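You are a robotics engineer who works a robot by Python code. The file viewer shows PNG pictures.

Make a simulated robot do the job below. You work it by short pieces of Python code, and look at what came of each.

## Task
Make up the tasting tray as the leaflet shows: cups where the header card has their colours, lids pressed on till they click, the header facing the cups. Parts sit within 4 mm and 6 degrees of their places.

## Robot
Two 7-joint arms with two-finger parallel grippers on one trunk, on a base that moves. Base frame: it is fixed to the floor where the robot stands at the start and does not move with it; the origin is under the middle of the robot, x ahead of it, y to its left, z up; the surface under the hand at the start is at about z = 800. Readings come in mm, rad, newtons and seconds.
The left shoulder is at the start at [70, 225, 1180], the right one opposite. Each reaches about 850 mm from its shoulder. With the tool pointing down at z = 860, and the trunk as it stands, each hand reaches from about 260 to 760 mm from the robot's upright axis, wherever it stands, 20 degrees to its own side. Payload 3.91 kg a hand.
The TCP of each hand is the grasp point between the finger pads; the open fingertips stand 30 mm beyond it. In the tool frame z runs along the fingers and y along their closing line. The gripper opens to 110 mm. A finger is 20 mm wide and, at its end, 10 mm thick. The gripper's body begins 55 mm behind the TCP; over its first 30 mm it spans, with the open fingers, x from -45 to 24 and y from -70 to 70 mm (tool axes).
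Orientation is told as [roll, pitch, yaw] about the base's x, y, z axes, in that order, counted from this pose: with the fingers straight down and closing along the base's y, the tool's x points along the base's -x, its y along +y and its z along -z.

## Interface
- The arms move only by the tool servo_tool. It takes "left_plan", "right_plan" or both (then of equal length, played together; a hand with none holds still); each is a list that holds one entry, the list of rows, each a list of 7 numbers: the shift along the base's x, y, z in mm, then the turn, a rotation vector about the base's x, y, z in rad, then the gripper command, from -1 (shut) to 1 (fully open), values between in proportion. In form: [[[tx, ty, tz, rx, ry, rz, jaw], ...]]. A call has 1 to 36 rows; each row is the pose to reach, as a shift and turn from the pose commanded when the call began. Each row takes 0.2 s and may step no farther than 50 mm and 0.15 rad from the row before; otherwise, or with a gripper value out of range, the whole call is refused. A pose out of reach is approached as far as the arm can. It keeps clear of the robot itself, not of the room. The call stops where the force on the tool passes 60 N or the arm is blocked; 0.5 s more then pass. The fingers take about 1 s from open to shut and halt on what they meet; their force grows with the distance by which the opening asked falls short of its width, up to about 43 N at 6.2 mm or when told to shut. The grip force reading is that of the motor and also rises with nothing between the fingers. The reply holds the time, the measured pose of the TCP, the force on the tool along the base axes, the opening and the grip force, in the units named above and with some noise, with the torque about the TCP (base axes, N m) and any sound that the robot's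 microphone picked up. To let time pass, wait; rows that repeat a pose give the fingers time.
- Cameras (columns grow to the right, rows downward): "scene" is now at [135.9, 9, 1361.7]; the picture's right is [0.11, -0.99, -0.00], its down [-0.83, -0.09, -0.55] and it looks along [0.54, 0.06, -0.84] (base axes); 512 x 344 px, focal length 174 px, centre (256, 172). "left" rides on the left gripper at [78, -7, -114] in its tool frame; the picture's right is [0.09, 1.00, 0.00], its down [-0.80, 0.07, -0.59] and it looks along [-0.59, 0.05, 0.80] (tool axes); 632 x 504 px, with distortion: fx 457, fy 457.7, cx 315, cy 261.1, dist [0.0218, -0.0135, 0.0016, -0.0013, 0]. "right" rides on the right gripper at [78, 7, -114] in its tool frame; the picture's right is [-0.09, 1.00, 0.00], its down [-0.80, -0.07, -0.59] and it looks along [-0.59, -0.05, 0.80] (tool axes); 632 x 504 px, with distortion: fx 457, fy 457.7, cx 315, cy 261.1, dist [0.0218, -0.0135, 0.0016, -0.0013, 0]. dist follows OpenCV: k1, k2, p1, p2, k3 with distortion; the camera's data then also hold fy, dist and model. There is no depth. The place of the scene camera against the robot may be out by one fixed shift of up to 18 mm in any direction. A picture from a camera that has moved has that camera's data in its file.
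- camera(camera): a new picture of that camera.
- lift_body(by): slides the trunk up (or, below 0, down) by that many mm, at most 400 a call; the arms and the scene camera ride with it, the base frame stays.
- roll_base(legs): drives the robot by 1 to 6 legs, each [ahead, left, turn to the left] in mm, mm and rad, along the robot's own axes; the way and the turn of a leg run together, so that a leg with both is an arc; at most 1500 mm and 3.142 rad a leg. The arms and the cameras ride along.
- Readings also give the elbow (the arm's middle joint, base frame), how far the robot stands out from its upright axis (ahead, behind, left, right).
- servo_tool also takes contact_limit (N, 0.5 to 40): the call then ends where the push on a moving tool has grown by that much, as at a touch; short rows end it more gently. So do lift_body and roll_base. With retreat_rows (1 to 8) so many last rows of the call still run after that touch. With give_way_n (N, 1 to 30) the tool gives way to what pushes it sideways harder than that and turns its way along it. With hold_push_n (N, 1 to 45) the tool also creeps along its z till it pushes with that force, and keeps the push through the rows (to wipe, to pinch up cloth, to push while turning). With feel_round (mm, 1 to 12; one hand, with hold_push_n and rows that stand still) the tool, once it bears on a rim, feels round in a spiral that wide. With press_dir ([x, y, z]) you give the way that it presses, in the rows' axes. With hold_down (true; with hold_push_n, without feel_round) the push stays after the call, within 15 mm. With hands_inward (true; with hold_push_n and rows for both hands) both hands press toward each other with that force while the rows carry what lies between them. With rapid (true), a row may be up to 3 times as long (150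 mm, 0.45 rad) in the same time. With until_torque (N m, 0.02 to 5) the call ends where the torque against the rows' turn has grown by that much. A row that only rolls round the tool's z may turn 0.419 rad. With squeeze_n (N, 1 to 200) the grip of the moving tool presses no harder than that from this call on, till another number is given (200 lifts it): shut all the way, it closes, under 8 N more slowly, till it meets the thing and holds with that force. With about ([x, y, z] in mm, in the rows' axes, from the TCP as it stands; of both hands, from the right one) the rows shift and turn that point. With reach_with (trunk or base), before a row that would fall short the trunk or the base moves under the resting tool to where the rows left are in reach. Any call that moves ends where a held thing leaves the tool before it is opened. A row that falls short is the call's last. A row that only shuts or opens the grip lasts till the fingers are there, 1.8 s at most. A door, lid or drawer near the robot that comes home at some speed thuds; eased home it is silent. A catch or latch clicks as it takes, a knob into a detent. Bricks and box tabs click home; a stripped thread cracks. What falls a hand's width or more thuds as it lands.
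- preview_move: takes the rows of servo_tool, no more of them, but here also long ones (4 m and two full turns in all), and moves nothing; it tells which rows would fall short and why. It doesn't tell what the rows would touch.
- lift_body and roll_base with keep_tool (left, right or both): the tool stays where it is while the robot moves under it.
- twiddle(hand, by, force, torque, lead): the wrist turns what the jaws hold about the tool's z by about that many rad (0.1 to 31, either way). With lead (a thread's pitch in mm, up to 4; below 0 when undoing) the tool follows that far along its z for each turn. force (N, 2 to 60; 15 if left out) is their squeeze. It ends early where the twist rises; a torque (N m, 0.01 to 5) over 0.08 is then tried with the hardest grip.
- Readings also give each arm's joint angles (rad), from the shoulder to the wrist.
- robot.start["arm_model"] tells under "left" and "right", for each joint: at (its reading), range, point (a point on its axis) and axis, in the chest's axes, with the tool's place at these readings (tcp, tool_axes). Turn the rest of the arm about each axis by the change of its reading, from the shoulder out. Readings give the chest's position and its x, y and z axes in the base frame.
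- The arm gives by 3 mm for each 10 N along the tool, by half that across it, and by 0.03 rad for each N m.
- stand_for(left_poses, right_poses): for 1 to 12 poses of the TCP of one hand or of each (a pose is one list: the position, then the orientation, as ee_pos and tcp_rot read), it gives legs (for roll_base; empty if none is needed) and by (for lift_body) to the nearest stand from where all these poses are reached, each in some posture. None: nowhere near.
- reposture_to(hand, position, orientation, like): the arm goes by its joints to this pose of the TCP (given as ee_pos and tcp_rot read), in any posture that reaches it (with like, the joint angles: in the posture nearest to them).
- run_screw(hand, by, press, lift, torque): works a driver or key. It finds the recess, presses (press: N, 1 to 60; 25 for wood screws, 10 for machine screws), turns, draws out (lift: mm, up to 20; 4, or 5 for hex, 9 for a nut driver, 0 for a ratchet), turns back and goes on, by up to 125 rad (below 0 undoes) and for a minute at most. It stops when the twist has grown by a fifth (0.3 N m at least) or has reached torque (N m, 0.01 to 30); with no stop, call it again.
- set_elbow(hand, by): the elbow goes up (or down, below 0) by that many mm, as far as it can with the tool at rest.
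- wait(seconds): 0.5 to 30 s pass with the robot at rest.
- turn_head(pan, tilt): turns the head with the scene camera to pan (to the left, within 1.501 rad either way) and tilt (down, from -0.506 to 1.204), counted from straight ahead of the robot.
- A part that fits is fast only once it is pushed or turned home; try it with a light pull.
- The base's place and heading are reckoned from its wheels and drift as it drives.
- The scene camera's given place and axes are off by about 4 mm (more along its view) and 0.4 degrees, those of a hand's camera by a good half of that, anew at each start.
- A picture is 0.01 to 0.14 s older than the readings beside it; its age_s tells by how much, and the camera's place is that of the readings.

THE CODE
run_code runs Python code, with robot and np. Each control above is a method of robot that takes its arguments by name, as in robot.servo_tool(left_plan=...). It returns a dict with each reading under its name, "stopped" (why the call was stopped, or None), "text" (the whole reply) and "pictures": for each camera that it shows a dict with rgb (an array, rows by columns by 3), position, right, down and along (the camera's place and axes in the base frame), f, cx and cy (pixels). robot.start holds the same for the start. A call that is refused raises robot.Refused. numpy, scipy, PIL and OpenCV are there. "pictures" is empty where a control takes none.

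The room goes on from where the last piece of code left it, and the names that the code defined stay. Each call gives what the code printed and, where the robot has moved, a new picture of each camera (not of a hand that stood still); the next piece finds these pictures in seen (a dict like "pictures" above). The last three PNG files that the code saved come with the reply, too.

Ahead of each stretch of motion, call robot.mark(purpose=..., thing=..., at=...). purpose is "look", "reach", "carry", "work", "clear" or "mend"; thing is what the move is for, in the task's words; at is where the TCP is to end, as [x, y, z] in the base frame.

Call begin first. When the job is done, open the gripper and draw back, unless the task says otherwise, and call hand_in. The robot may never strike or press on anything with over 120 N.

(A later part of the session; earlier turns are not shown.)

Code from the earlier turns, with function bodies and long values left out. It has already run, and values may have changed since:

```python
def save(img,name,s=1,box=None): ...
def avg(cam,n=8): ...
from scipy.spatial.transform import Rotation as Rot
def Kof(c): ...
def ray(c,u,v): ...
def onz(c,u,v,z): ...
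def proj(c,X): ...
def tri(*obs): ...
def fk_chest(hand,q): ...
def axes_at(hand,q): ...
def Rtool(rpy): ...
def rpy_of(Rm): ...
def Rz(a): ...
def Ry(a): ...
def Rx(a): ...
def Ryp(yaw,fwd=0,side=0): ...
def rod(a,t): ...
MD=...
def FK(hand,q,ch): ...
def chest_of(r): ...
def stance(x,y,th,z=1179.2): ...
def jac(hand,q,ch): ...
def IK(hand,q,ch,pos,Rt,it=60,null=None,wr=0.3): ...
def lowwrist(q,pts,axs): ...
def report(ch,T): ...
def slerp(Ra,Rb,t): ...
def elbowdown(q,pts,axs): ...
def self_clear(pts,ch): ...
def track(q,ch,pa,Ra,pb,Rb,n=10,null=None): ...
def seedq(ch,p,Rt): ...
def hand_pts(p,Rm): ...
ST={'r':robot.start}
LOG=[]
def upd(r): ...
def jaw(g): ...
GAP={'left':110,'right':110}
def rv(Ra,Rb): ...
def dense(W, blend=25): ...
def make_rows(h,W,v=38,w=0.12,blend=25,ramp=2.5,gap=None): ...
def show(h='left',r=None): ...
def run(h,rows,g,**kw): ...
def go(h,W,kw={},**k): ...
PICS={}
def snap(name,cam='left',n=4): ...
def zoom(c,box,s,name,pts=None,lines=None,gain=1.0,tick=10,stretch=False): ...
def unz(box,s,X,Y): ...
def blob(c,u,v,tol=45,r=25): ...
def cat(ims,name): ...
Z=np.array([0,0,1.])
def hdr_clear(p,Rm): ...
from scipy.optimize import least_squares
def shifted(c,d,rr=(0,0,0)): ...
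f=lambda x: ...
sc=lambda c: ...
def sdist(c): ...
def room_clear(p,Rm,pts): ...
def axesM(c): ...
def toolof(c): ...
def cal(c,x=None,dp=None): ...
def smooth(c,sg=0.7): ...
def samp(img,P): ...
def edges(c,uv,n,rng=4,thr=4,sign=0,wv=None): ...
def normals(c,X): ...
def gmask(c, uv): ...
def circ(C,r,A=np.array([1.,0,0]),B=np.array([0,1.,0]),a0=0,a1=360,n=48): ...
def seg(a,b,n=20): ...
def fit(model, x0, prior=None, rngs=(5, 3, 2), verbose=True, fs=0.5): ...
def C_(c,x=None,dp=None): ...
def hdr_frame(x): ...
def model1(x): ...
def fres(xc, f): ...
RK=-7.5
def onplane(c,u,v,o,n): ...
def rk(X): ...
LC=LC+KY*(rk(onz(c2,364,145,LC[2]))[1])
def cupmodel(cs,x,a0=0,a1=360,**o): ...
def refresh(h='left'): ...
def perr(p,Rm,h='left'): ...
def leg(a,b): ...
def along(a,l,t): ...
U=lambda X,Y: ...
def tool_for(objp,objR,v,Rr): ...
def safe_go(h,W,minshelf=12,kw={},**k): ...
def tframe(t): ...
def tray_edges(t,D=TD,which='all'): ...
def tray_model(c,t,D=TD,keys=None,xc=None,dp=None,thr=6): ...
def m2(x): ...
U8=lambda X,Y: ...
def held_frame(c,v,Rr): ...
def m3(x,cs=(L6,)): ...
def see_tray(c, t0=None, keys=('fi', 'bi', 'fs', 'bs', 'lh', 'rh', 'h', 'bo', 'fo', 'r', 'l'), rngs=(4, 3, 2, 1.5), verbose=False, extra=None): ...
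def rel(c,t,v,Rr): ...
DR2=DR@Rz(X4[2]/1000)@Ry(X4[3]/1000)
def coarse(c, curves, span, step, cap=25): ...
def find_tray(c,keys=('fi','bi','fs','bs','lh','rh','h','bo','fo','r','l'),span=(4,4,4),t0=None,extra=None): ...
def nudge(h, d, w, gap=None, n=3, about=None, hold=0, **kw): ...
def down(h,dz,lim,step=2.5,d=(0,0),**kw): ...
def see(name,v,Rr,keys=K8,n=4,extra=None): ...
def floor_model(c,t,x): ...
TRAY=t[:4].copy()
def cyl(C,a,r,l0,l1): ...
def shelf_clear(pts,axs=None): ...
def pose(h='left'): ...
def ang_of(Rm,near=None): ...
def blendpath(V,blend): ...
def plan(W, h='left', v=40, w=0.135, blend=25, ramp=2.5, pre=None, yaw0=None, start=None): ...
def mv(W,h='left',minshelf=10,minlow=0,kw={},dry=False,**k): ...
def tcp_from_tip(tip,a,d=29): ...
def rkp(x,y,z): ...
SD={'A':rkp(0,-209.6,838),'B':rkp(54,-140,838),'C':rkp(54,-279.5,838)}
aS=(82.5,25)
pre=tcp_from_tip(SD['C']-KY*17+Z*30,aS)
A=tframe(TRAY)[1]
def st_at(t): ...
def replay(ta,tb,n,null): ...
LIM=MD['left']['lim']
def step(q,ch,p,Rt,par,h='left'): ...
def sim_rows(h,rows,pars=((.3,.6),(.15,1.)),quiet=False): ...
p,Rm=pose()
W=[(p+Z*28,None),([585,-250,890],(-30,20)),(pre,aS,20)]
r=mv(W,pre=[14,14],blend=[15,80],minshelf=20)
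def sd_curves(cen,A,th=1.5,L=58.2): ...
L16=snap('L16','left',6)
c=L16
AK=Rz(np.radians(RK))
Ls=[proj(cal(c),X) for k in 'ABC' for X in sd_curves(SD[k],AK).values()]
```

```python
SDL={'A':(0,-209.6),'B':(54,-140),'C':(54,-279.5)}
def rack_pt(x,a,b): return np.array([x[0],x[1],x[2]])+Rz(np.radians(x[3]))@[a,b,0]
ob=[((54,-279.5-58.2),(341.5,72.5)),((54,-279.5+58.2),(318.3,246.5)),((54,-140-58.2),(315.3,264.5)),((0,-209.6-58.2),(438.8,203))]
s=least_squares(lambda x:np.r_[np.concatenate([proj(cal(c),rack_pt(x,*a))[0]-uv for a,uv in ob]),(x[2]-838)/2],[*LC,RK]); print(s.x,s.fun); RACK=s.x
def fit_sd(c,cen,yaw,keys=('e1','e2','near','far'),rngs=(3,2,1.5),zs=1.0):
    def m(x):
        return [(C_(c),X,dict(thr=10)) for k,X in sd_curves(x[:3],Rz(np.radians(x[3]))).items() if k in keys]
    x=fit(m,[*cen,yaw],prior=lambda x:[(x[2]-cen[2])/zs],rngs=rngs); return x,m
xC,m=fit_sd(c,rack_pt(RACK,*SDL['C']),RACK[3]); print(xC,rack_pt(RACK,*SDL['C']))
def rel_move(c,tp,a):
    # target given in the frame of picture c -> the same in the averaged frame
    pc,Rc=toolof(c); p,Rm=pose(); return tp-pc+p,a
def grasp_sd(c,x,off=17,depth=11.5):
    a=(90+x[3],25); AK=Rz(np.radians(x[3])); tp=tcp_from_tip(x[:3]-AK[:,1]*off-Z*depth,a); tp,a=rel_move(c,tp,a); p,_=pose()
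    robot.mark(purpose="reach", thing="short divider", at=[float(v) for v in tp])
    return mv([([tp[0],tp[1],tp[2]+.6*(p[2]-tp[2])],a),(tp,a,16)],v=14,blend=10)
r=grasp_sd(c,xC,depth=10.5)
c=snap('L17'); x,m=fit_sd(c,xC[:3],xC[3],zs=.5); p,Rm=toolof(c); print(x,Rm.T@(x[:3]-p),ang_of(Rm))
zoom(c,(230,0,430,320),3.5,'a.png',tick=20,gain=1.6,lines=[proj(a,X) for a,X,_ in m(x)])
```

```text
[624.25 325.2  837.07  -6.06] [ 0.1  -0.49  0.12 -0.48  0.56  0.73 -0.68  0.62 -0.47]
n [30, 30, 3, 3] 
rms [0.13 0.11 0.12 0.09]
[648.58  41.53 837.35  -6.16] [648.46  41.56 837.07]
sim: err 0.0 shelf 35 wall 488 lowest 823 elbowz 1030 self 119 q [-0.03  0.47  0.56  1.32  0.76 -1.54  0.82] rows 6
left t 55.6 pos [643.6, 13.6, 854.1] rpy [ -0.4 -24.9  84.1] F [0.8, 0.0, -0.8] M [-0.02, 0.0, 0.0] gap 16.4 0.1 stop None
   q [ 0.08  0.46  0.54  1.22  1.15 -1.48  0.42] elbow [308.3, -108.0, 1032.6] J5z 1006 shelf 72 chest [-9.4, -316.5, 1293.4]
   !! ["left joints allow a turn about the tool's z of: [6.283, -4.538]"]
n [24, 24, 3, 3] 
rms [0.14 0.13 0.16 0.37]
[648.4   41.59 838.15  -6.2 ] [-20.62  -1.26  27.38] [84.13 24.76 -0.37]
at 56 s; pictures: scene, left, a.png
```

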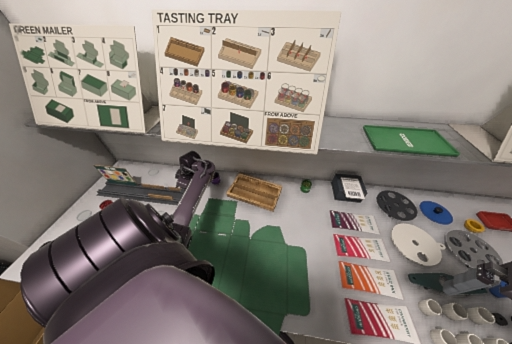

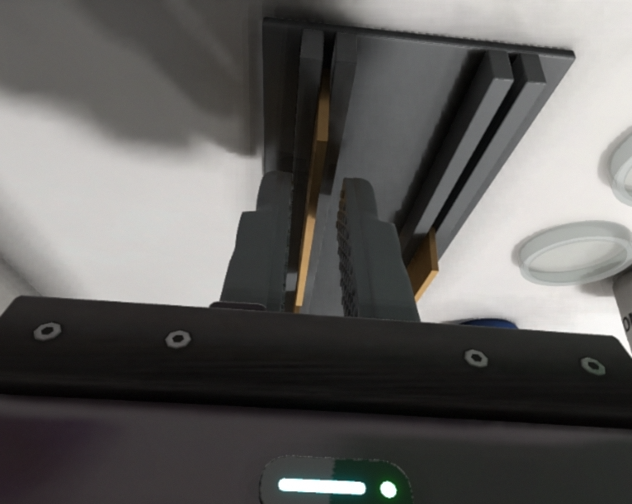

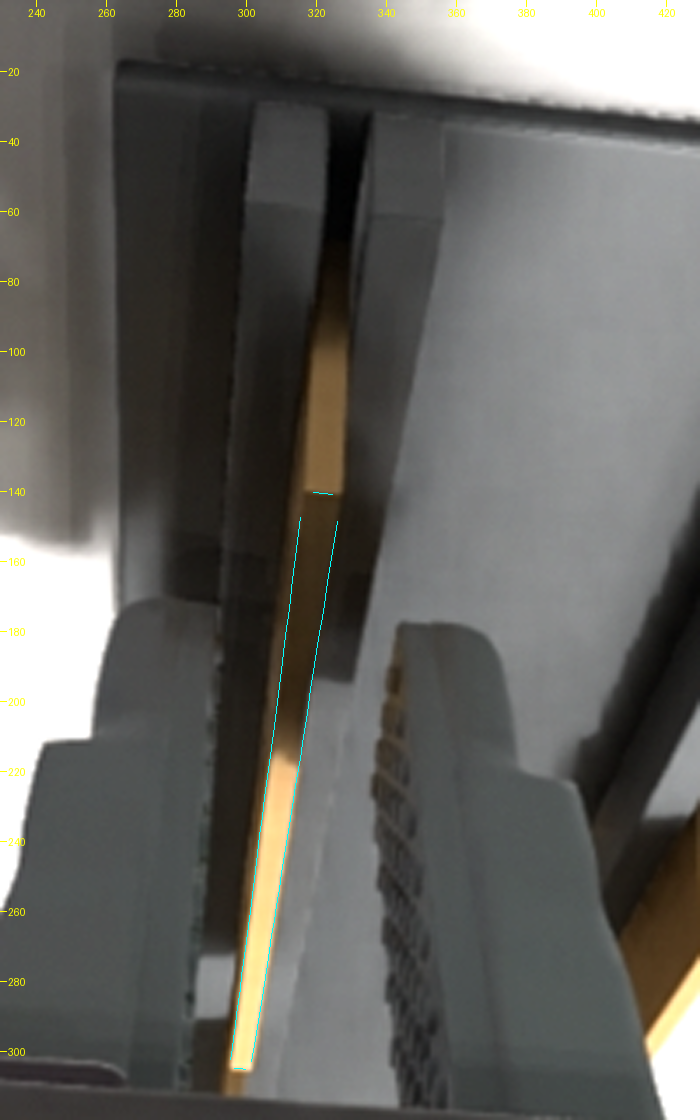

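```python
def close_on(c,x):
    p,Rm=toolof(c); v=Rm.T@(x[:3]-p); d=Rm[:,1]*v[1]; A_=Rz(np.radians(x[3])); wz=-np.arcsin(Rm[:,1]@A_[:,1])*np.sign(Rm[:,1]@A_[:,0])
    r=run('left',[[*map(float,d),0,0,float(wz),g] for g in(jaw(8),-1,-1,-1)],0)
    ey=Rm.T@A_[:,1]; ey[1]=0; ey/=np.linalg.norm(ey); ex=np.array([0,np.sign((Rm.T@A_[:,0])[1]),0.]); v[1]=0
    return v,np.c_[ex,ey,np.cross(ex,ey)]
def sd_target(Y,top,t=None):
    o,A=tframe(TRAY if t is None else t); return o+A@[0,Y,top],A@Rz(-np.pi/2)
def carry_sd(Y,v,Rr):
    tp,tR=tool_for(*sd_target(Y,50),v,Rr); p,Rm=pose(); a=ang_of(tR)
    robot.mark(purpose="carry", thing="short divider", at=[float(q) for q in tp-Z*38])
    return mv([(p+Z*42,None),([600,-110,902],(35,25)),(tp,a)],blend=[14,100],minshelf=15,minlow=820)
SV,SR=close_on(c,x); print(SV,SR)
r=carry_sd(-54,SV,SR)
if r:
    c=snap('L18','left',6); zoom(c,(60,0,600,320),2.8,'a.png',tick=20,gain=1.4,lines=[proj(cal(c),X) for X in list(tray_edges(TRAY).values())+list(sd_curves(*held_frame(c,SV,SR)).values())])
```

```text
left t 56.9 pos [645.5, 12.8, 853.5] rpy [  0.  -24.8  83.7] F [-2.4, 0.3, 1.0] M [0.05, 0.08, 0.05] gap 2.0 42.5 stop None
   q [ 0.09  0.47  0.54  1.21  1.14 -1.48  0.42] elbow [314.2, -108.6, 1031.6] J5z 1006 shelf 72 chest [-9.6, -316.0, 1293.8]
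   !! ["left joints allow a turn about the tool's z of: [6.283, -4.538]"]
[-20.62   0.    27.38] [[ 0.   -0.91 -0.42]
 [-1.    0.   -0.  ]
 [ 0.    0.42 -0.91]]
sim: err 0.0 shelf 30 wall 489 lowest 830 elbowz 991 self 31 q [-0.01  0.01  0.29  1.84  0.13 -1.41 -0.05] rows 17
left t 61.3 pos [609.2, -357.8, 894.7] rpy [ -0.3 -24.7 -19.6] F [-0.5, 0.1, 0.3] M [0.03, 0.01, 0.01] gap 2.0 43.3 stop None
   q [ 0.03 -0.04  0.27  1.83  0.46 -1.4  -0.38] elbow [201.0, -213.4, 997.2] J5z 1053 shelf 43 chest [-8.6, -318.7, 1293.5]
   !! ["left joints allow a turn about the tool's z of: [5.061, -1.222]"]
at 61 s; pictures: scene, left, a.png
```

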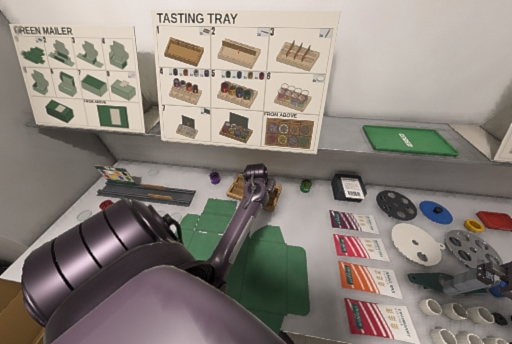

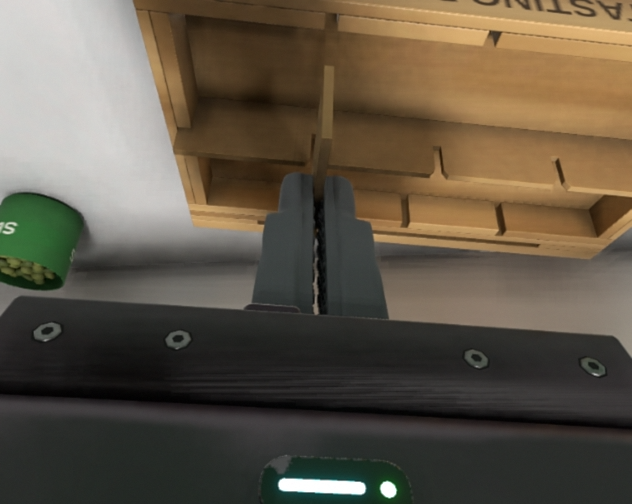

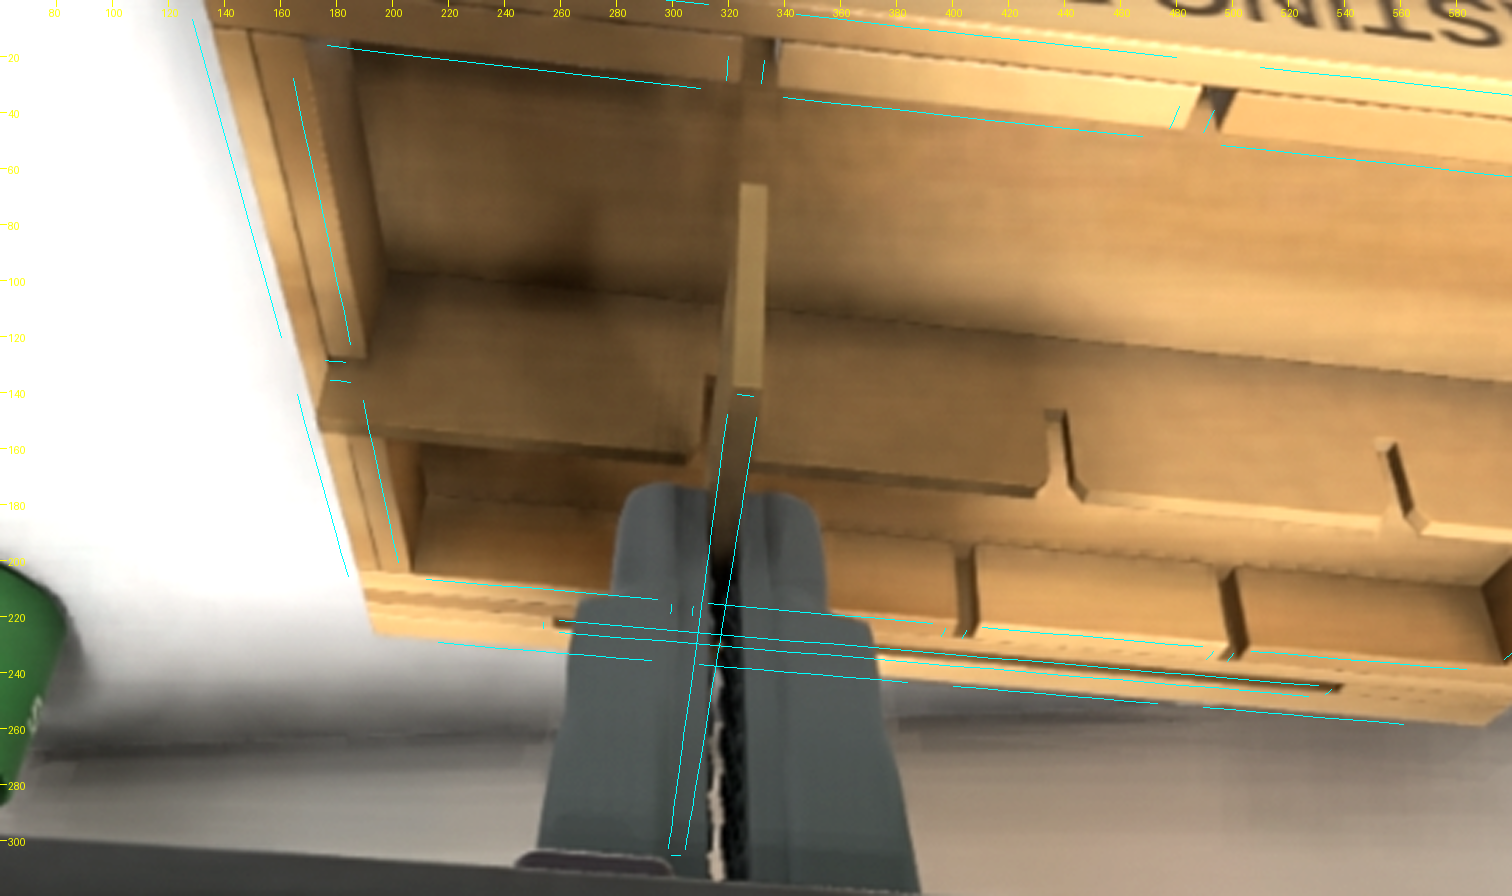

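```python
NRM=DR2[:,0].copy()
def fit_held_sd(c,v,Rr):
    n=NRM*np.sign(NRM@Rr[:,0]); ey=Rr[:,1]-n*(Rr[:,1]@n); ey/=np.linalg.norm(ey); R1=np.c_[n,ey,np.cross(n,ey)]
    def st(x): return v+R1@x[:3],R1@Rx(x[3]/1000)@Rz(x[4]/1000)@Ry(x[5]/1000)
    def m(x):
        o,A=held_frame(c,*st(x)); f=lambda a,b,n:o+seg(a,b,n)@A.T; L=58.2; cc=C_(c); k=dict(thr=5,mask=False)
        return [(cc,f((-.8,-L,0),(.8,-L,0),4),k),(cc,f((-.8,-L,-32),(.8,-L,-32),4),k),(cc,f((1.5,-L,-30),(1.5,-L,-2),14),dict(k,maxr=2.5)),(cc,f((-1.5,-L,-30),(-1.5,-L,-2),14),dict(k,maxr=2.5))]
    x=fit(m,np.zeros(6),prior=lambda x:x/[1,.8,.8,4,1.5,2]*.3,rngs=(5,3,2)); print('   held',x); return (*st(x),m(x))
SV2,SR2,mm=fit_held_sd(c,SV,SR)
KS=('fi','bi','fs','bs','h','bo','fo','ri','ro','li','rh','lh')
def sd_rel(c,t,Y,v,Rr):
    e,w=rel(c,t,v,Rr@Rz(np.pi/2)); e=e-[0,Y,0]; W_=Rot.from_rotvec(w/1000).as_matrix()
    print('   rel',e,'mrad',w,'ends',e+W_@[-58,0,-32],e+W_@[58,0,-32]); return e,w
t,m=find_tray(c,KS); print(t); e,w=sd_rel(c,t,-54,SV2,SR2)
zoom(c,(100,0,600,280),3,'a.png',tick=20,gain=1.4,lines=[proj(a,X) for a,X,_ in m(t)+mm])
```

```text
n [4, 4, 14, 14] 
rms [0.13 0.12 0.17 0.22]
   held [-0.15  1.14 -0.43 30.66  0.01  0.78]
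[ 651.77 -315.61  829.13  -19.64    1.19    0.02]
   rel [ 4.77  0.08 49.97] mrad [ -2.49 -30.2   -1.8 ] ends [-52.24   0.1   16.23] [63.71 -0.11 19.73]
at 61 s; pictures: a.png
```

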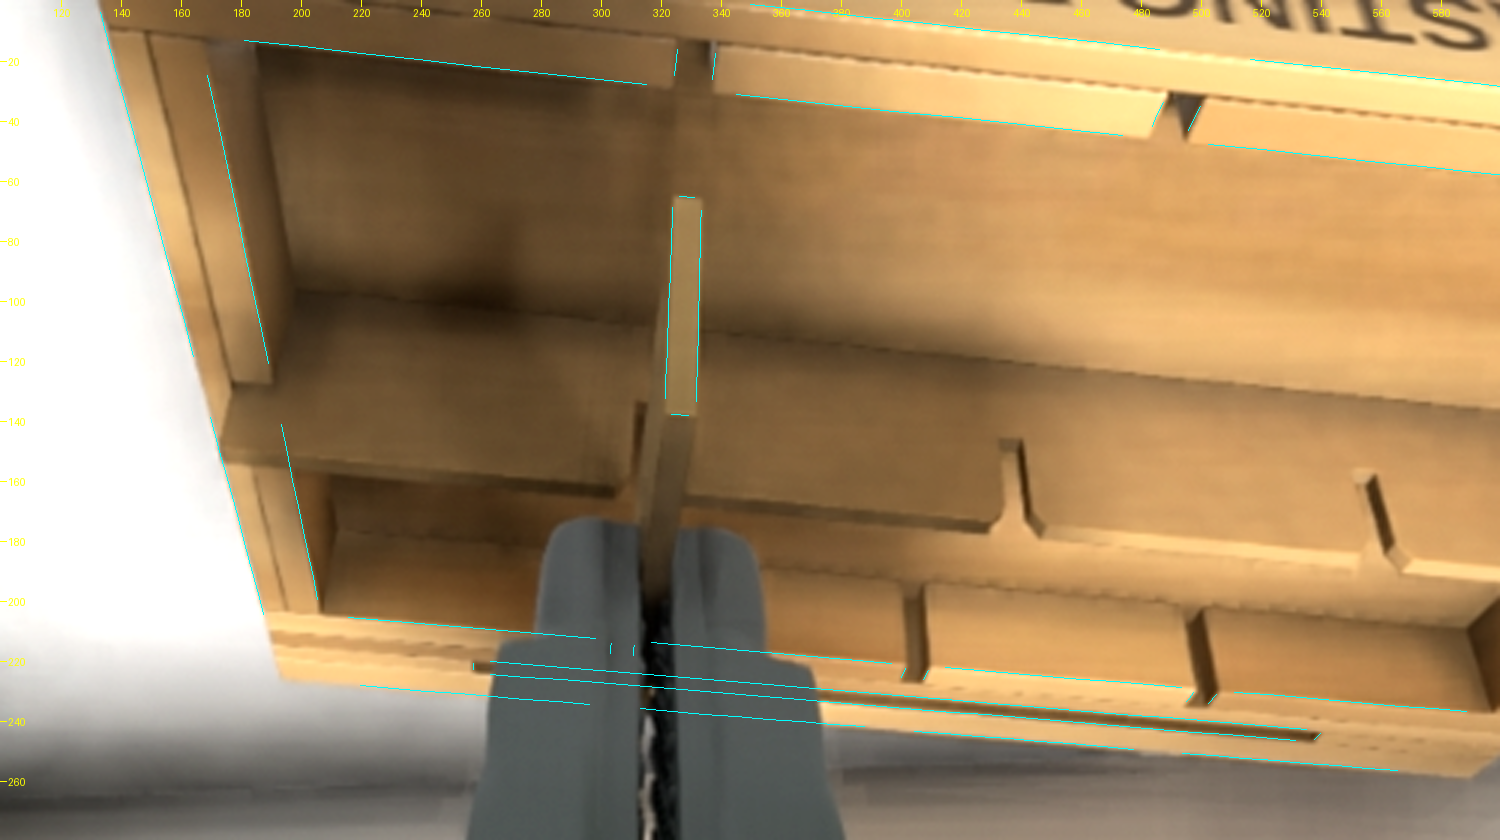

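```python
cat([zoom(PICS['L17'],(305,50,345,150),9,None,gain=6),zoom(PICS['L17'],(305,50,345,150),9,None,gain=14),zoom(PICS['L18'],(305,50,345,150),9,None,stretch=[1,99])],'a.png')
print(PICS['L17']['rgb'][56:84,324:329].mean(1)[:,0].round(1))
```

```text
[ 2.2  1.6  2.4  2.4  2.   2.6  2.8  2.6  2.4  2.4  2.4  2.6  4.   6.2  7.8  8.6  9.   8.8  9.4  9.6 10.4 11.6 13.2 14.2 14.8 15.6 16.  16.2]
at 61 s; pictures: a.png
```

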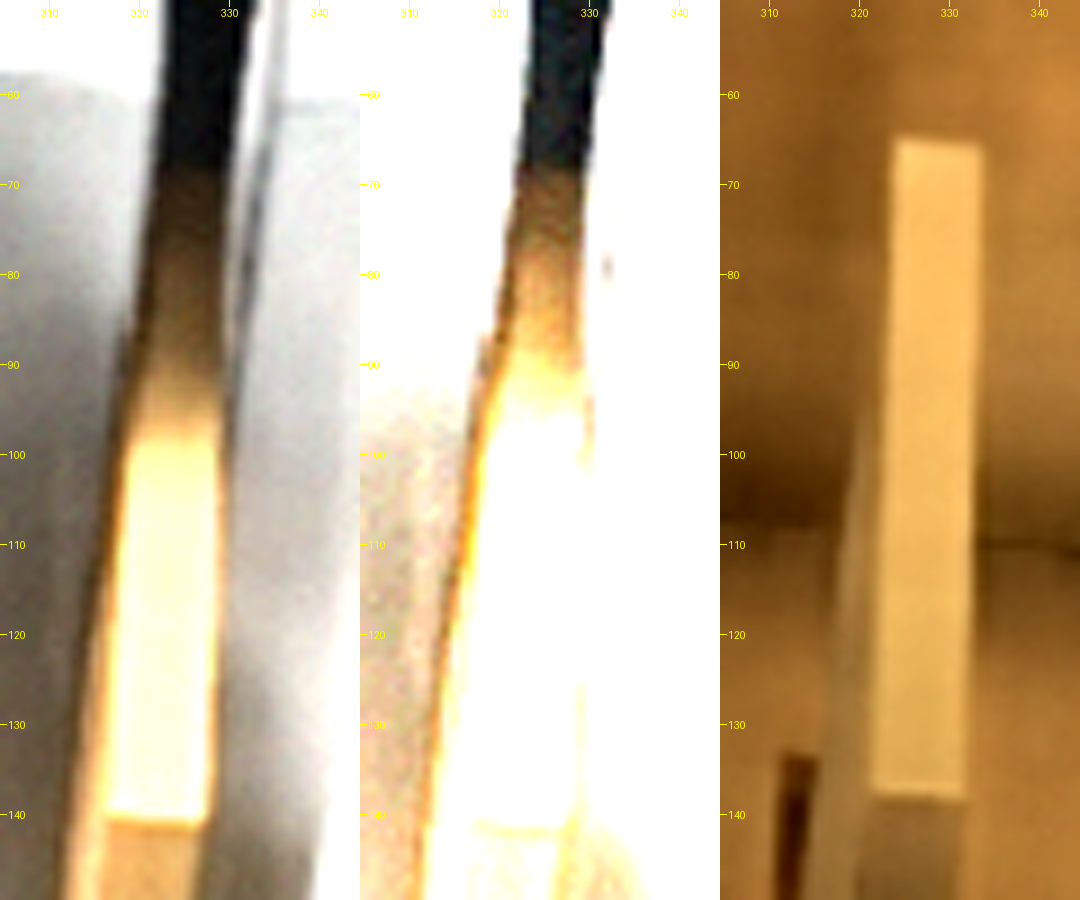

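```python
def fit_held_sd(c,v,Rr,H=30.0):
    n=NRM*np.sign(NRM@Rr[:,0]); ey=Rr[:,1]-n*(Rr[:,1]@n); ey/=np.linalg.norm(ey); R1=np.c_[n,ey,np.cross(n,ey)]
    def st(x): return v+R1@x[:3],R1@Rx(x[3]/1000)@Rz(x[4]/1000)@Ry(x[5]/1000)
    def m(x):
        o,A=held_frame(c,*st(x)); f=lambda a,b,n:o+seg(a,b,n)@A.T; L=58.2; cc=C_(c); k=dict(thr=5,mask=False)
        return [(cc,f((-.8,-L,0),(.8,-L,0),4),k),(cc,f((-.8,-L,-H),(.8,-L,-H),4),k),(cc,f((1.5,-L,-28),(1.5,-L,-2),14),dict(k,maxr=2.5)),(cc,f((-1.5,-L,-28),(-1.5,-L,-2),14),dict(k,maxr=2.5))]
    x=fit(m,np.zeros(6),prior=lambda x:x/[1,.8,.8,4,1.5,2]*.5,rngs=(5,3,2),verbose=False); print('   held',x); return (*st(x),m(x))
SV2,SR2,mm=fit_held_sd(c,SV,SR); TRAY=t[:4].copy(); e,w=sd_rel(c,t,-54,SV2,SR2); A=tframe(t)[1]
def sd_step(c,e,w,top,Y,name,n=3,hold=1,wk=(.6,.6,1)):
    r=nudge('left',A@(np.array([0,0,top])-e),-A@(w*wk),about=toolof(c)[1]@SV2,n=n,hold=hold)
    c=snap(name); t,m=find_tray(c,KS); print('   tray',t); e,w=sd_rel(c,t,Y,SV2,SR2); return c,t,e,w
c,t,e,w=sd_step(c,e,w,45.5,-54,'L19')
```

```text
held [ 0.03 -0.7  -0.47 -0.13  0.   -0.26]
   rel [ 2.92 -0.1  49.93] mrad [-3.5   0.59 -1.86] ends [-55.1   -0.1   17.97] [60.9  -0.32 17.9 ]
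left t 62.3 pos [605.2, -357.5, 892.1] rpy [ -0.3 -24.9 -19.6] F [0.2, -0.1, 0.0] M [-0.01, 0.0, 0.0] gap 2.0 43.4 stop None
   q [ 0.02 -0.05  0.28  1.83  0.46 -1.38 -0.39] elbow [198.7, -213.8, 996.5] J5z 1050 shelf 49 chest [-8.6, -318.7, 1293.5]
   !! ["left joints allow a turn about the tool's z of: [5.061, -1.047]"]
   tray [ 650.92 -316.77  829.32  -19.71    0.53   -0.04]
   rel [ 0.25  0.02 46.12] mrad [-3.53 -0.12 -1.77] ends [-57.75   0.01  14.11] [58.25 -0.2  14.13]
at 62 s; pictures: scene, left
```

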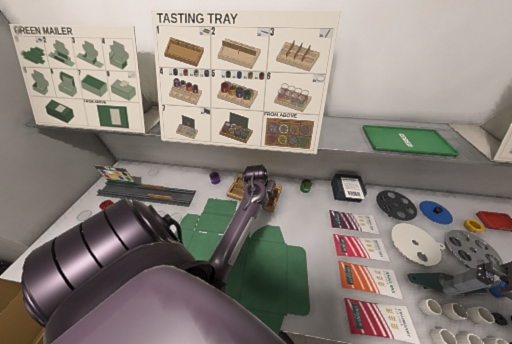

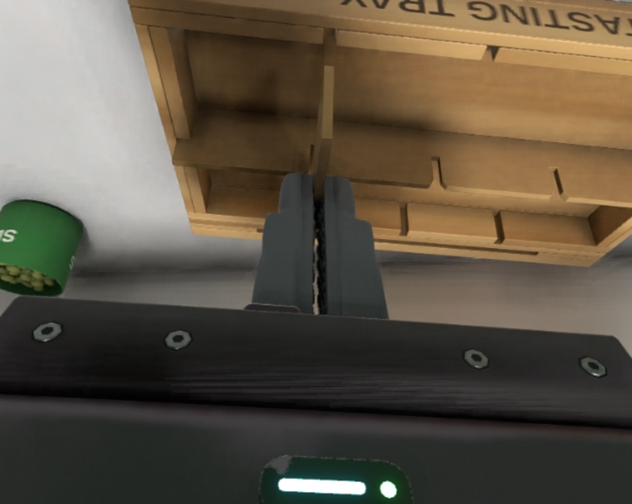

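```python
def sd_insert(c,e,w,Y,name):
    r=down('left',e[2]-34.5,5,step=4,d=A[:2,:2]@-e[:2])
    c=snap(name); t,m=find_tray(c,KS); print('   tray',t); e,w=sd_rel(c,t,Y,SV2,SR2)
    if r['stopped'] or abs(e[1])>.8 or abs(e[0])>1.2: return c,t,e,w
    r=down('left',e[2]-9,7,step=4,d=A[:2,:2]@-e[:2])
    c=snap(name+'b'); t,m=find_tray(c,KS); print('   tray',t); e,w=sd_rel(c,t,Y,SV2,SR2); return c,t,e,w
c,t,e,w=sd_insert(c,e,w,-54,'L20')
```

```text
left t 63.3 pos [604.1, -356.8, 880.4] rpy [ -0.3 -24.9 -19.6] F [0.0, 0.6, -0.1] M [0.01, -0.02, 0.0] gap 2.0 42.9 stop None
   q [ 0.01 -0.07  0.29  1.81  0.44 -1.35 -0.39] elbow [191.9, -216.1, 996.0] J5z 1040 shelf 60 chest [-8.7, -318.7, 1293.5]
   !! ["left joints allow a turn about the tool's z of: [5.061, -0.698]"]
   tray [ 650.83 -315.47  829.85  -19.68    0.66    0.28]
   rel [-0.59 -0.85 34.31] mrad [-2.83  0.1  -1.48] ends [-58.59  -0.86   2.31] [57.41 -1.03  2.3 ]
at 63 s; pictures: scene, left
```

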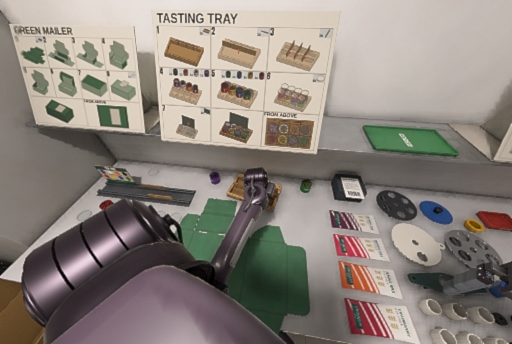

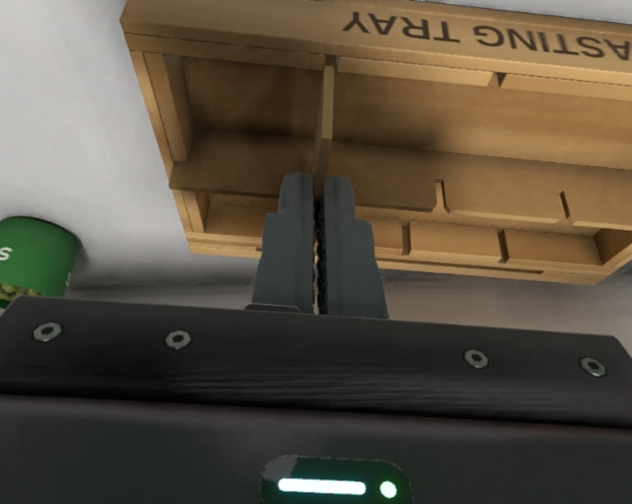

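```python
def sink(e,dz,lim,first=1.0,step=4,w=None):
    d=A[:2,:2]@-e[:2]; zs=np.r_[first*.4,first,np.linspace(first,dz,int(np.ceil((dz-first)/step))+1)[1:]]; w=np.zeros(3) if w is None else w
    rows=[[float(d[0]),float(d[1]),float(-z),*map(float,w),jaw(GAP['left'])] for z in zs]
    return run('left',rows,GAP['left'],contact_limit=lim)
def sd_look(name,Y):
    c=snap(name); t,m=find_tray(c,KS); print('   tray',t); e,w=sd_rel(c,t,Y,SV2,SR2); return c,t,e,w
r=sink(e,e[2]-9,7); c,t,e,w=sd_look('L21',-54)
```

```text
left t 64.8 pos [605.6, -358.0, 877.8] rpy [ -0.3 -24.9 -19.6] F [0.2, 1.1, 0.0] M [-0.04, -0.02, 0.02] gap 2.0 43.2 stop stopped in row 5 (left hand): the force on the tool changed by as much as was asked; the commanded pose now lies on the row's line, as far along as the tool got
   q [ 0.02 -0.08  0.3   1.8   0.44 -1.34 -0.39] elbow [196.5, -222.5, 998.1] J5z 1038 shelf 61 chest [-8.2, -318.8, 1293.4]
   !! ["left joints allow a turn about the tool's z of: [5.061, -0.698]", "stopped in row 5 (left hand): the force on the tool changed by as much as was asked; the commanded pose now lies on the row's line, as far along as the tool got"]
   tray [ 651.02 -316.78  828.86  -19.6     1.97   -0.83]
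   rel [ 1.14 -0.55 31.04] mrad [-2.06 -0.03 -2.15] ends [-56.86  -0.49  -0.96] [59.14 -0.74 -0.96]
at 65 s; pictures: scene, left
```

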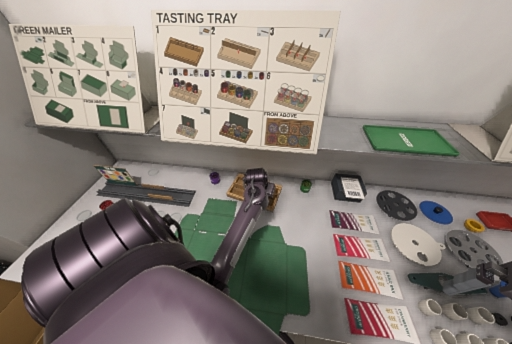

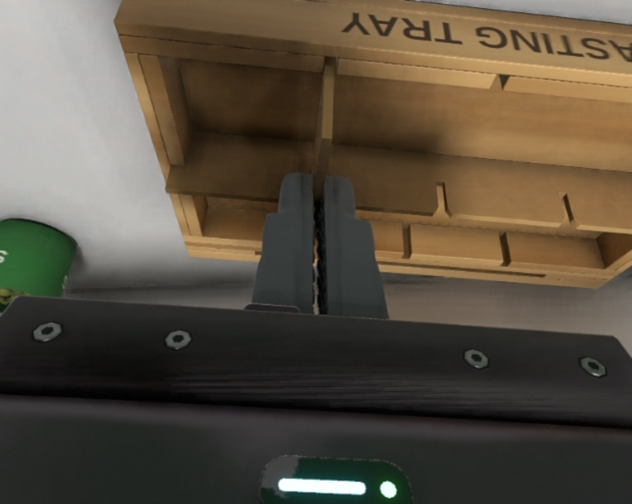

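```python
r=nudge('left',A@[-0.7,0.9,-1.3],[0,0,2],about=toolof(c)[1]@SV2,n=2,hold=2); c,t,e,w=sd_look('L22',-54)
```

```text
left t 65.7 pos [605.0, -355.7, 877.1] rpy [ -0.3 -24.8 -19.7] F [-0.1, -0.3, -0.7] M [0.02, 0.04, 0.04] gap 2.0 42.8 stop None
   q [ 0.02 -0.08  0.3   1.8   0.43 -1.34 -0.39] elbow [196.5, -222.5, 998.1] J5z 1038 shelf 62 chest [-8.8, -318.8, 1293.5]
   !! ["left joints allow a turn about the tool's z of: [5.061, -0.698]"]
   tray [ 651.34 -316.72  829.26  -19.57    1.31   -1.6 ]
   rel [ 0.06  0.38 31.09] mrad [-3.24  0.8  -2.64] ends [-57.97   0.43  -0.86] [58.03  0.13 -0.95]
at 66 s; pictures: scene
```

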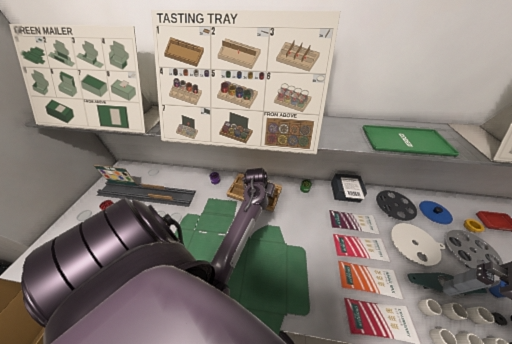

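```python
r=sink(np.array([0,0.1,0]),e[2]-9,7,first=2); c,t,e,w=sd_look('L23',-54)
```

```text
left t 67.7 pos [604.2, -355.1, 856.9] rpy [ -0.3 -24.9 -19.5] F [1.2, 1.0, 7.0] M [0.04, 0.11, 0.0] gap 2.0 42.5 stop None
   q [ 0.02 -0.12  0.34  1.76  0.4  -1.28 -0.4 ] elbow [188.5, -225.4, 1000.1] J5z 1023 shelf 80 chest [-10.7, -317.3, 1293.4]
   !! ["left joints allow a turn about the tool's z of: [5.061, -0.349]"]
   tray [ 652.45 -315.96  828.88  -19.71    1.01   -0.22]
   rel [-1.32  0.32 12.3 ] mrad [-2.19 -1.69 -1.7 ] ends [-59.26   0.35 -19.8 ] [ 56.74   0.15 -19.61]
at 68 s; pictures: scene, left
```

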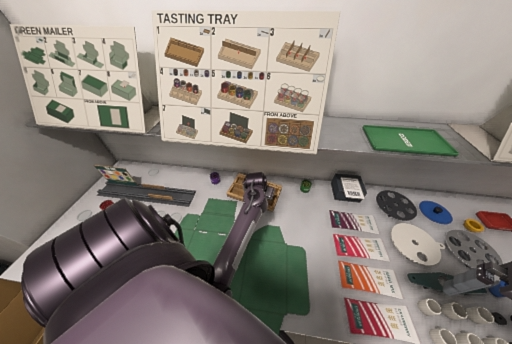

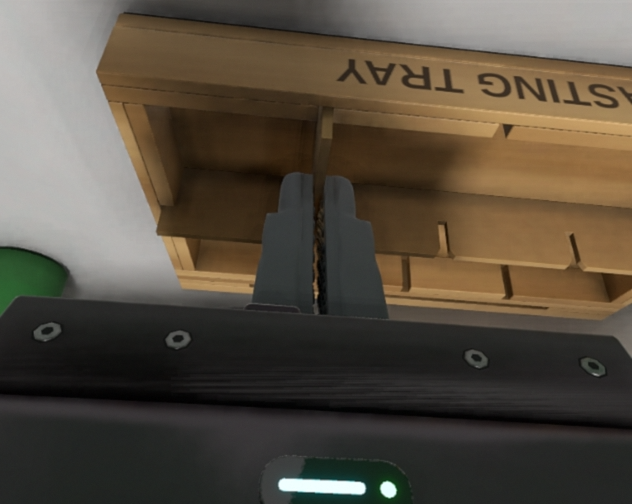

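```python
TRAY=np.array([651.4,-316.3,829.2,-19.65])
def cmdpose(h='left'):
    p,Rm=pose(h); F=np.array(ST['r'][h+'_force'])
    if np.linalg.norm(F)>2: p=p-Rm@(np.array([.15,.15,.3])*(Rm.T@F))
    return p,Rm
def fetch_sd(k):
    cen=rack_pt(RACK,*SDL[k]); AK=Rz(np.radians(RACK[3])); a=(90+RACK[3],25); pre=tcp_from_tip(cen-AK[:,1]*17+Z*20,a); p,Rm=cmdpose()
    robot.mark(purpose="reach", thing="short divider", at=[float(x) for x in pre-Z*30])
    r=mv([(p+Z*32,None),([600,-110,892],(35,25)),(pre+Z*5-AK[:,1]*25,a,20),(pre,a,20)],pre=[14,14],blend=[14,100,10],minshelf=15,start=(p,Rm))
    if not r: return
    c=snap('sd'+k); b=coarse(c,list(sd_curves(cen,AK).values()),(5,5,0),(.5,.5,1)); x,m=fit_sd(c,cen+b[1:],RACK[3]); print(cen,x)
    zoom(c,(230,0,430,320),3,'a.png',tick=20,gain=1.6,lines=[proj(a,X) for a,X,_ in m(x)]); return c,x
c,xA=fetch_sd('A')
```

```text
sim: err 0.0 shelf 43 wall 419 lowest 825 elbowz 991 self 4 q [-0.2   0.43  0.82  1.48  0.63 -1.58  0.76] rows 20
left t 73.5 pos [598.7, 90.3, 882.3] rpy [  0.3 -24.8  83.8] F [-0.7, -0.3, -0.2] M [0.02, 0.01, 0.0] gap 18.9 0.0 stop None
   q [-0.1   0.46  0.75  1.38  1.08 -1.54  0.33] elbow [272.5, -70.7, 1030.3] J5z 1028 shelf 49 chest [-9.5, -316.5, 1294.6]
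   !! ["left joints allow a turn about the tool's z of: [5.585, -5.061]"]
n [27, 25, 0, 3] 
rms [0.14 0.15 0.   0.1 ]
[602.13 116.76 837.07] [601.37 121.62 837.19  -6.22]
at 74 s; pictures: scene, left, a.png
```

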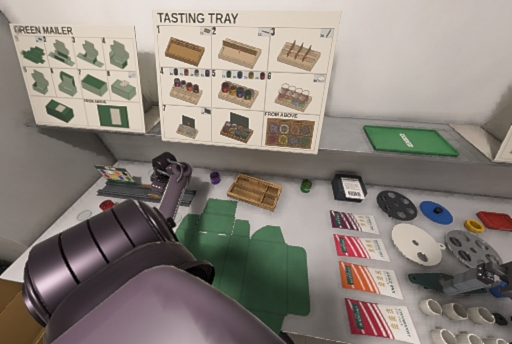

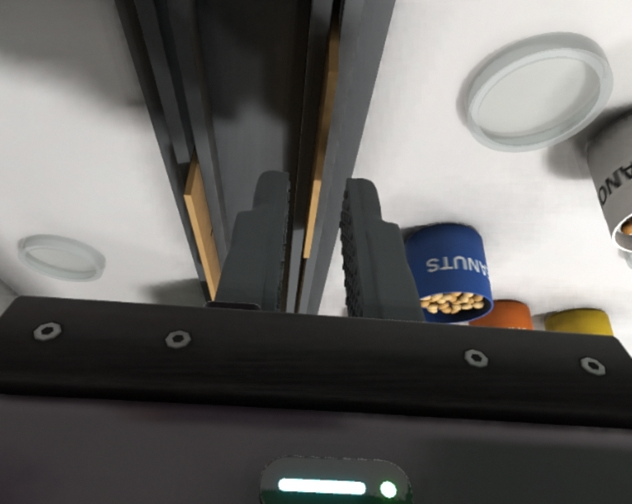

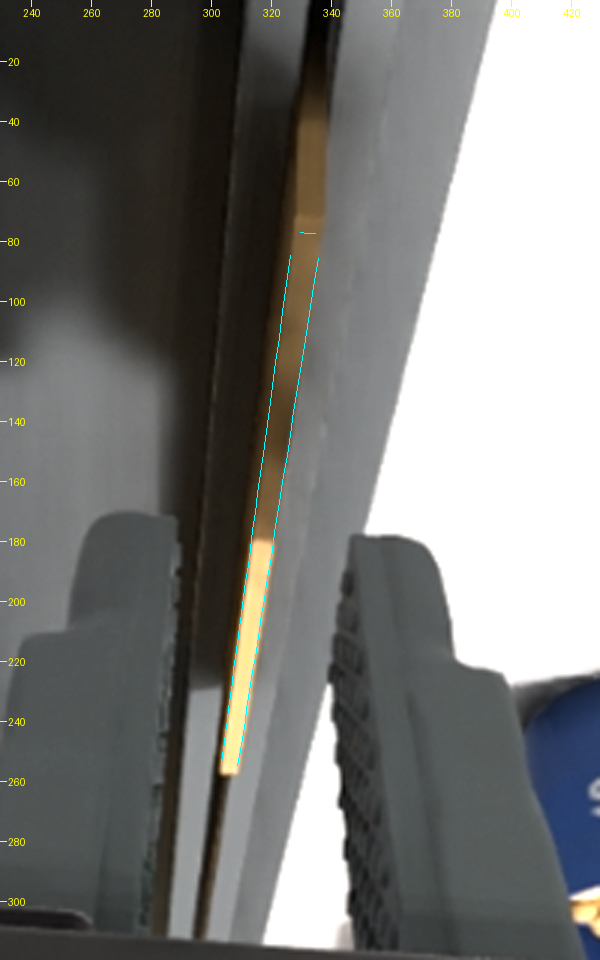

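```python
def fit_sd(c,cen,yaw,keys=('e1','e2','near','far'),rngs=(3,2,1.5),zs=1.5,endr=7):
    def m(x):
        return [(C_(c),X,dict(thr=10,maxr=3) if k[0]=='e' else dict(thr=2.5)) for k,X in sd_curves(x[:3],Rz(np.radians(x[3]))).items() if k in keys]
    x=fit(m,[*cen,yaw],prior=lambda x:[(x[2]-cen[2])/zs*.5],rngs=(endr,)+tuple(rngs)); return x,m
xA,m=fit_sd(c,xA[:3],xA[3]); print(xA,[proj(a,X).mean(0) for a,X,_ in m(xA)][2:])
r=grasp_sd(c,xA,depth=10.5)
if r:
    c=snap('sdA2'); b=coarse(c,list(sd_curves(xA[:3],Rz(np.radians(xA[3]))).values()),(3,0,0),(.3,.5,1)); x,m=fit_sd(c,xA[:3]+b[1:],xA[3]); p,Rm=toolof(c); print(x,Rm.T@(x[:3]-p),ang_of(Rm))
    zoom(c,(230,0,430,320),3,'a.png',tick=20,gain=1.6,lines=[proj(a,X) for a,X,_ in m(x)])
```

```text
n [27, 25, 3, 3] 
rms [0.16 0.15 0.1  0.12]
[601.13 117.74 839.34  -6.22] [array([333.07,  71.55]), array([305.77, 257.49])]
sim: err 0.0 shelf 53 wall 417 lowest 824 elbowz 1021 self 107 q [-0.11  0.39  0.81  1.38  0.82 -1.46  0.55] rows 4
left t 74.9 pos [597.1, 87.0, 854.8] rpy [ -0.3 -24.9  84.1] F [-1.0, -0.5, -0.9] M [0.0, 0.02, -0.01] gap 15.9 0.0 stop None
   q [-0.04  0.39  0.81  1.34  1.03 -1.43  0.33] elbow [272.4, -95.3, 1019.6] J5z 1011 shelf 74 chest [-9.5, -316.6, 1294.6]
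   !! ["left joints allow a turn about the tool's z of: [6.283, -4.887]"]
n [22, 24, 3, 3] 
rms [0.11 0.16 0.11 0.05]
[601.25 116.39 838.36  -6.14] [-20.56  -0.33  29.38] [84.19 24.9  -0.37]
at 75 s; pictures: scene, left, a.png
```

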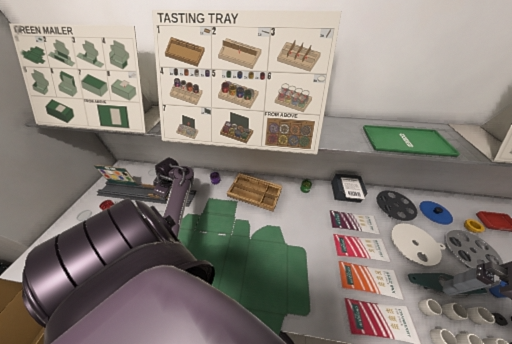

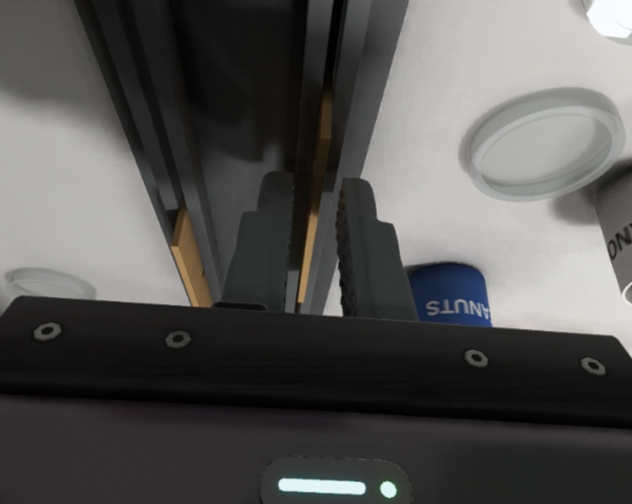

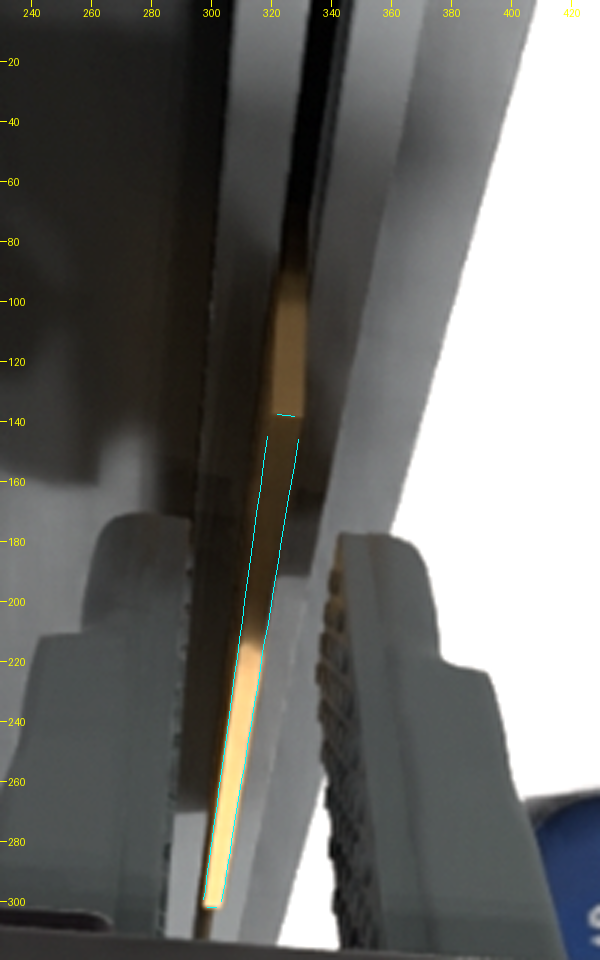

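```python
SV,SR=close_on(c,x)
r=carry_sd(0,SV,SR)
if r:
    c=snap('L24','left',5); SV2,SR2,mm=fit_held_sd(c,SV,SR); t,m=find_tray(c,KS); print(t); e,w=sd_rel(c,t,0,SV2,SR2); A=tframe(t)[1]
    zoom(c,(60,0,600,280),2.8,'a.png',tick=20,gain=1.4,lines=[proj(a,X) for a,X,_ in m(t)+mm])
```

```text
left t 75.8 pos [598.7, 86.0, 855.2] rpy [ -0.1 -25.2  84. ] F [-1.0, 0.6, 0.0] M [-0.01, -0.01, -0.01] gap 1.9 43.1 stop None
   q [-0.04  0.39  0.8   1.33  1.03 -1.42  0.33] elbow [275.4, -94.4, 1022.6] J5z 1010 shelf 75 chest [-9.6, -316.6, 1294.6]
   !! ["left joints allow a turn about the tool's z of: [6.283, -4.887]"]
sim: err 0.0 shelf 38 wall 421 lowest 831 elbowz 992 self 14 q [ 0.02 -0.07  0.51  1.86  0.03 -1.41 -0.19] rows 17
left t 80.2 pos [622.5, -304.9, 894.9] rpy [ -0.2 -25.  -19.9] F [-0.5, -1.0, -0.6] M [0.02, 0.01, 0.01] gap 1.9 42.6 stop None
   q [ 0.06 -0.11  0.49  1.85  0.34 -1.4  -0.5 ] elbow [197.7, -230.4, 994.7] J5z 1055 shelf 39 chest [-8.4, -317.6, 1294.5]
   !! ["left joints allow a turn about the tool's z of: [4.887, -1.047]"]
   held [ 0.06  0.55  0.42 -0.55 -0.01 -0.47]
[ 651.61 -315.53  829.28  -19.79    1.95   -0.21]
   rel [ 0.57 -0.82 49.3 ] mrad [-1.12 -1.63 -5.  ] ends [-57.38  -0.56  17.21] [58.62 -1.14 17.4 ]
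at 80 s; pictures: scene, left, a.png
```

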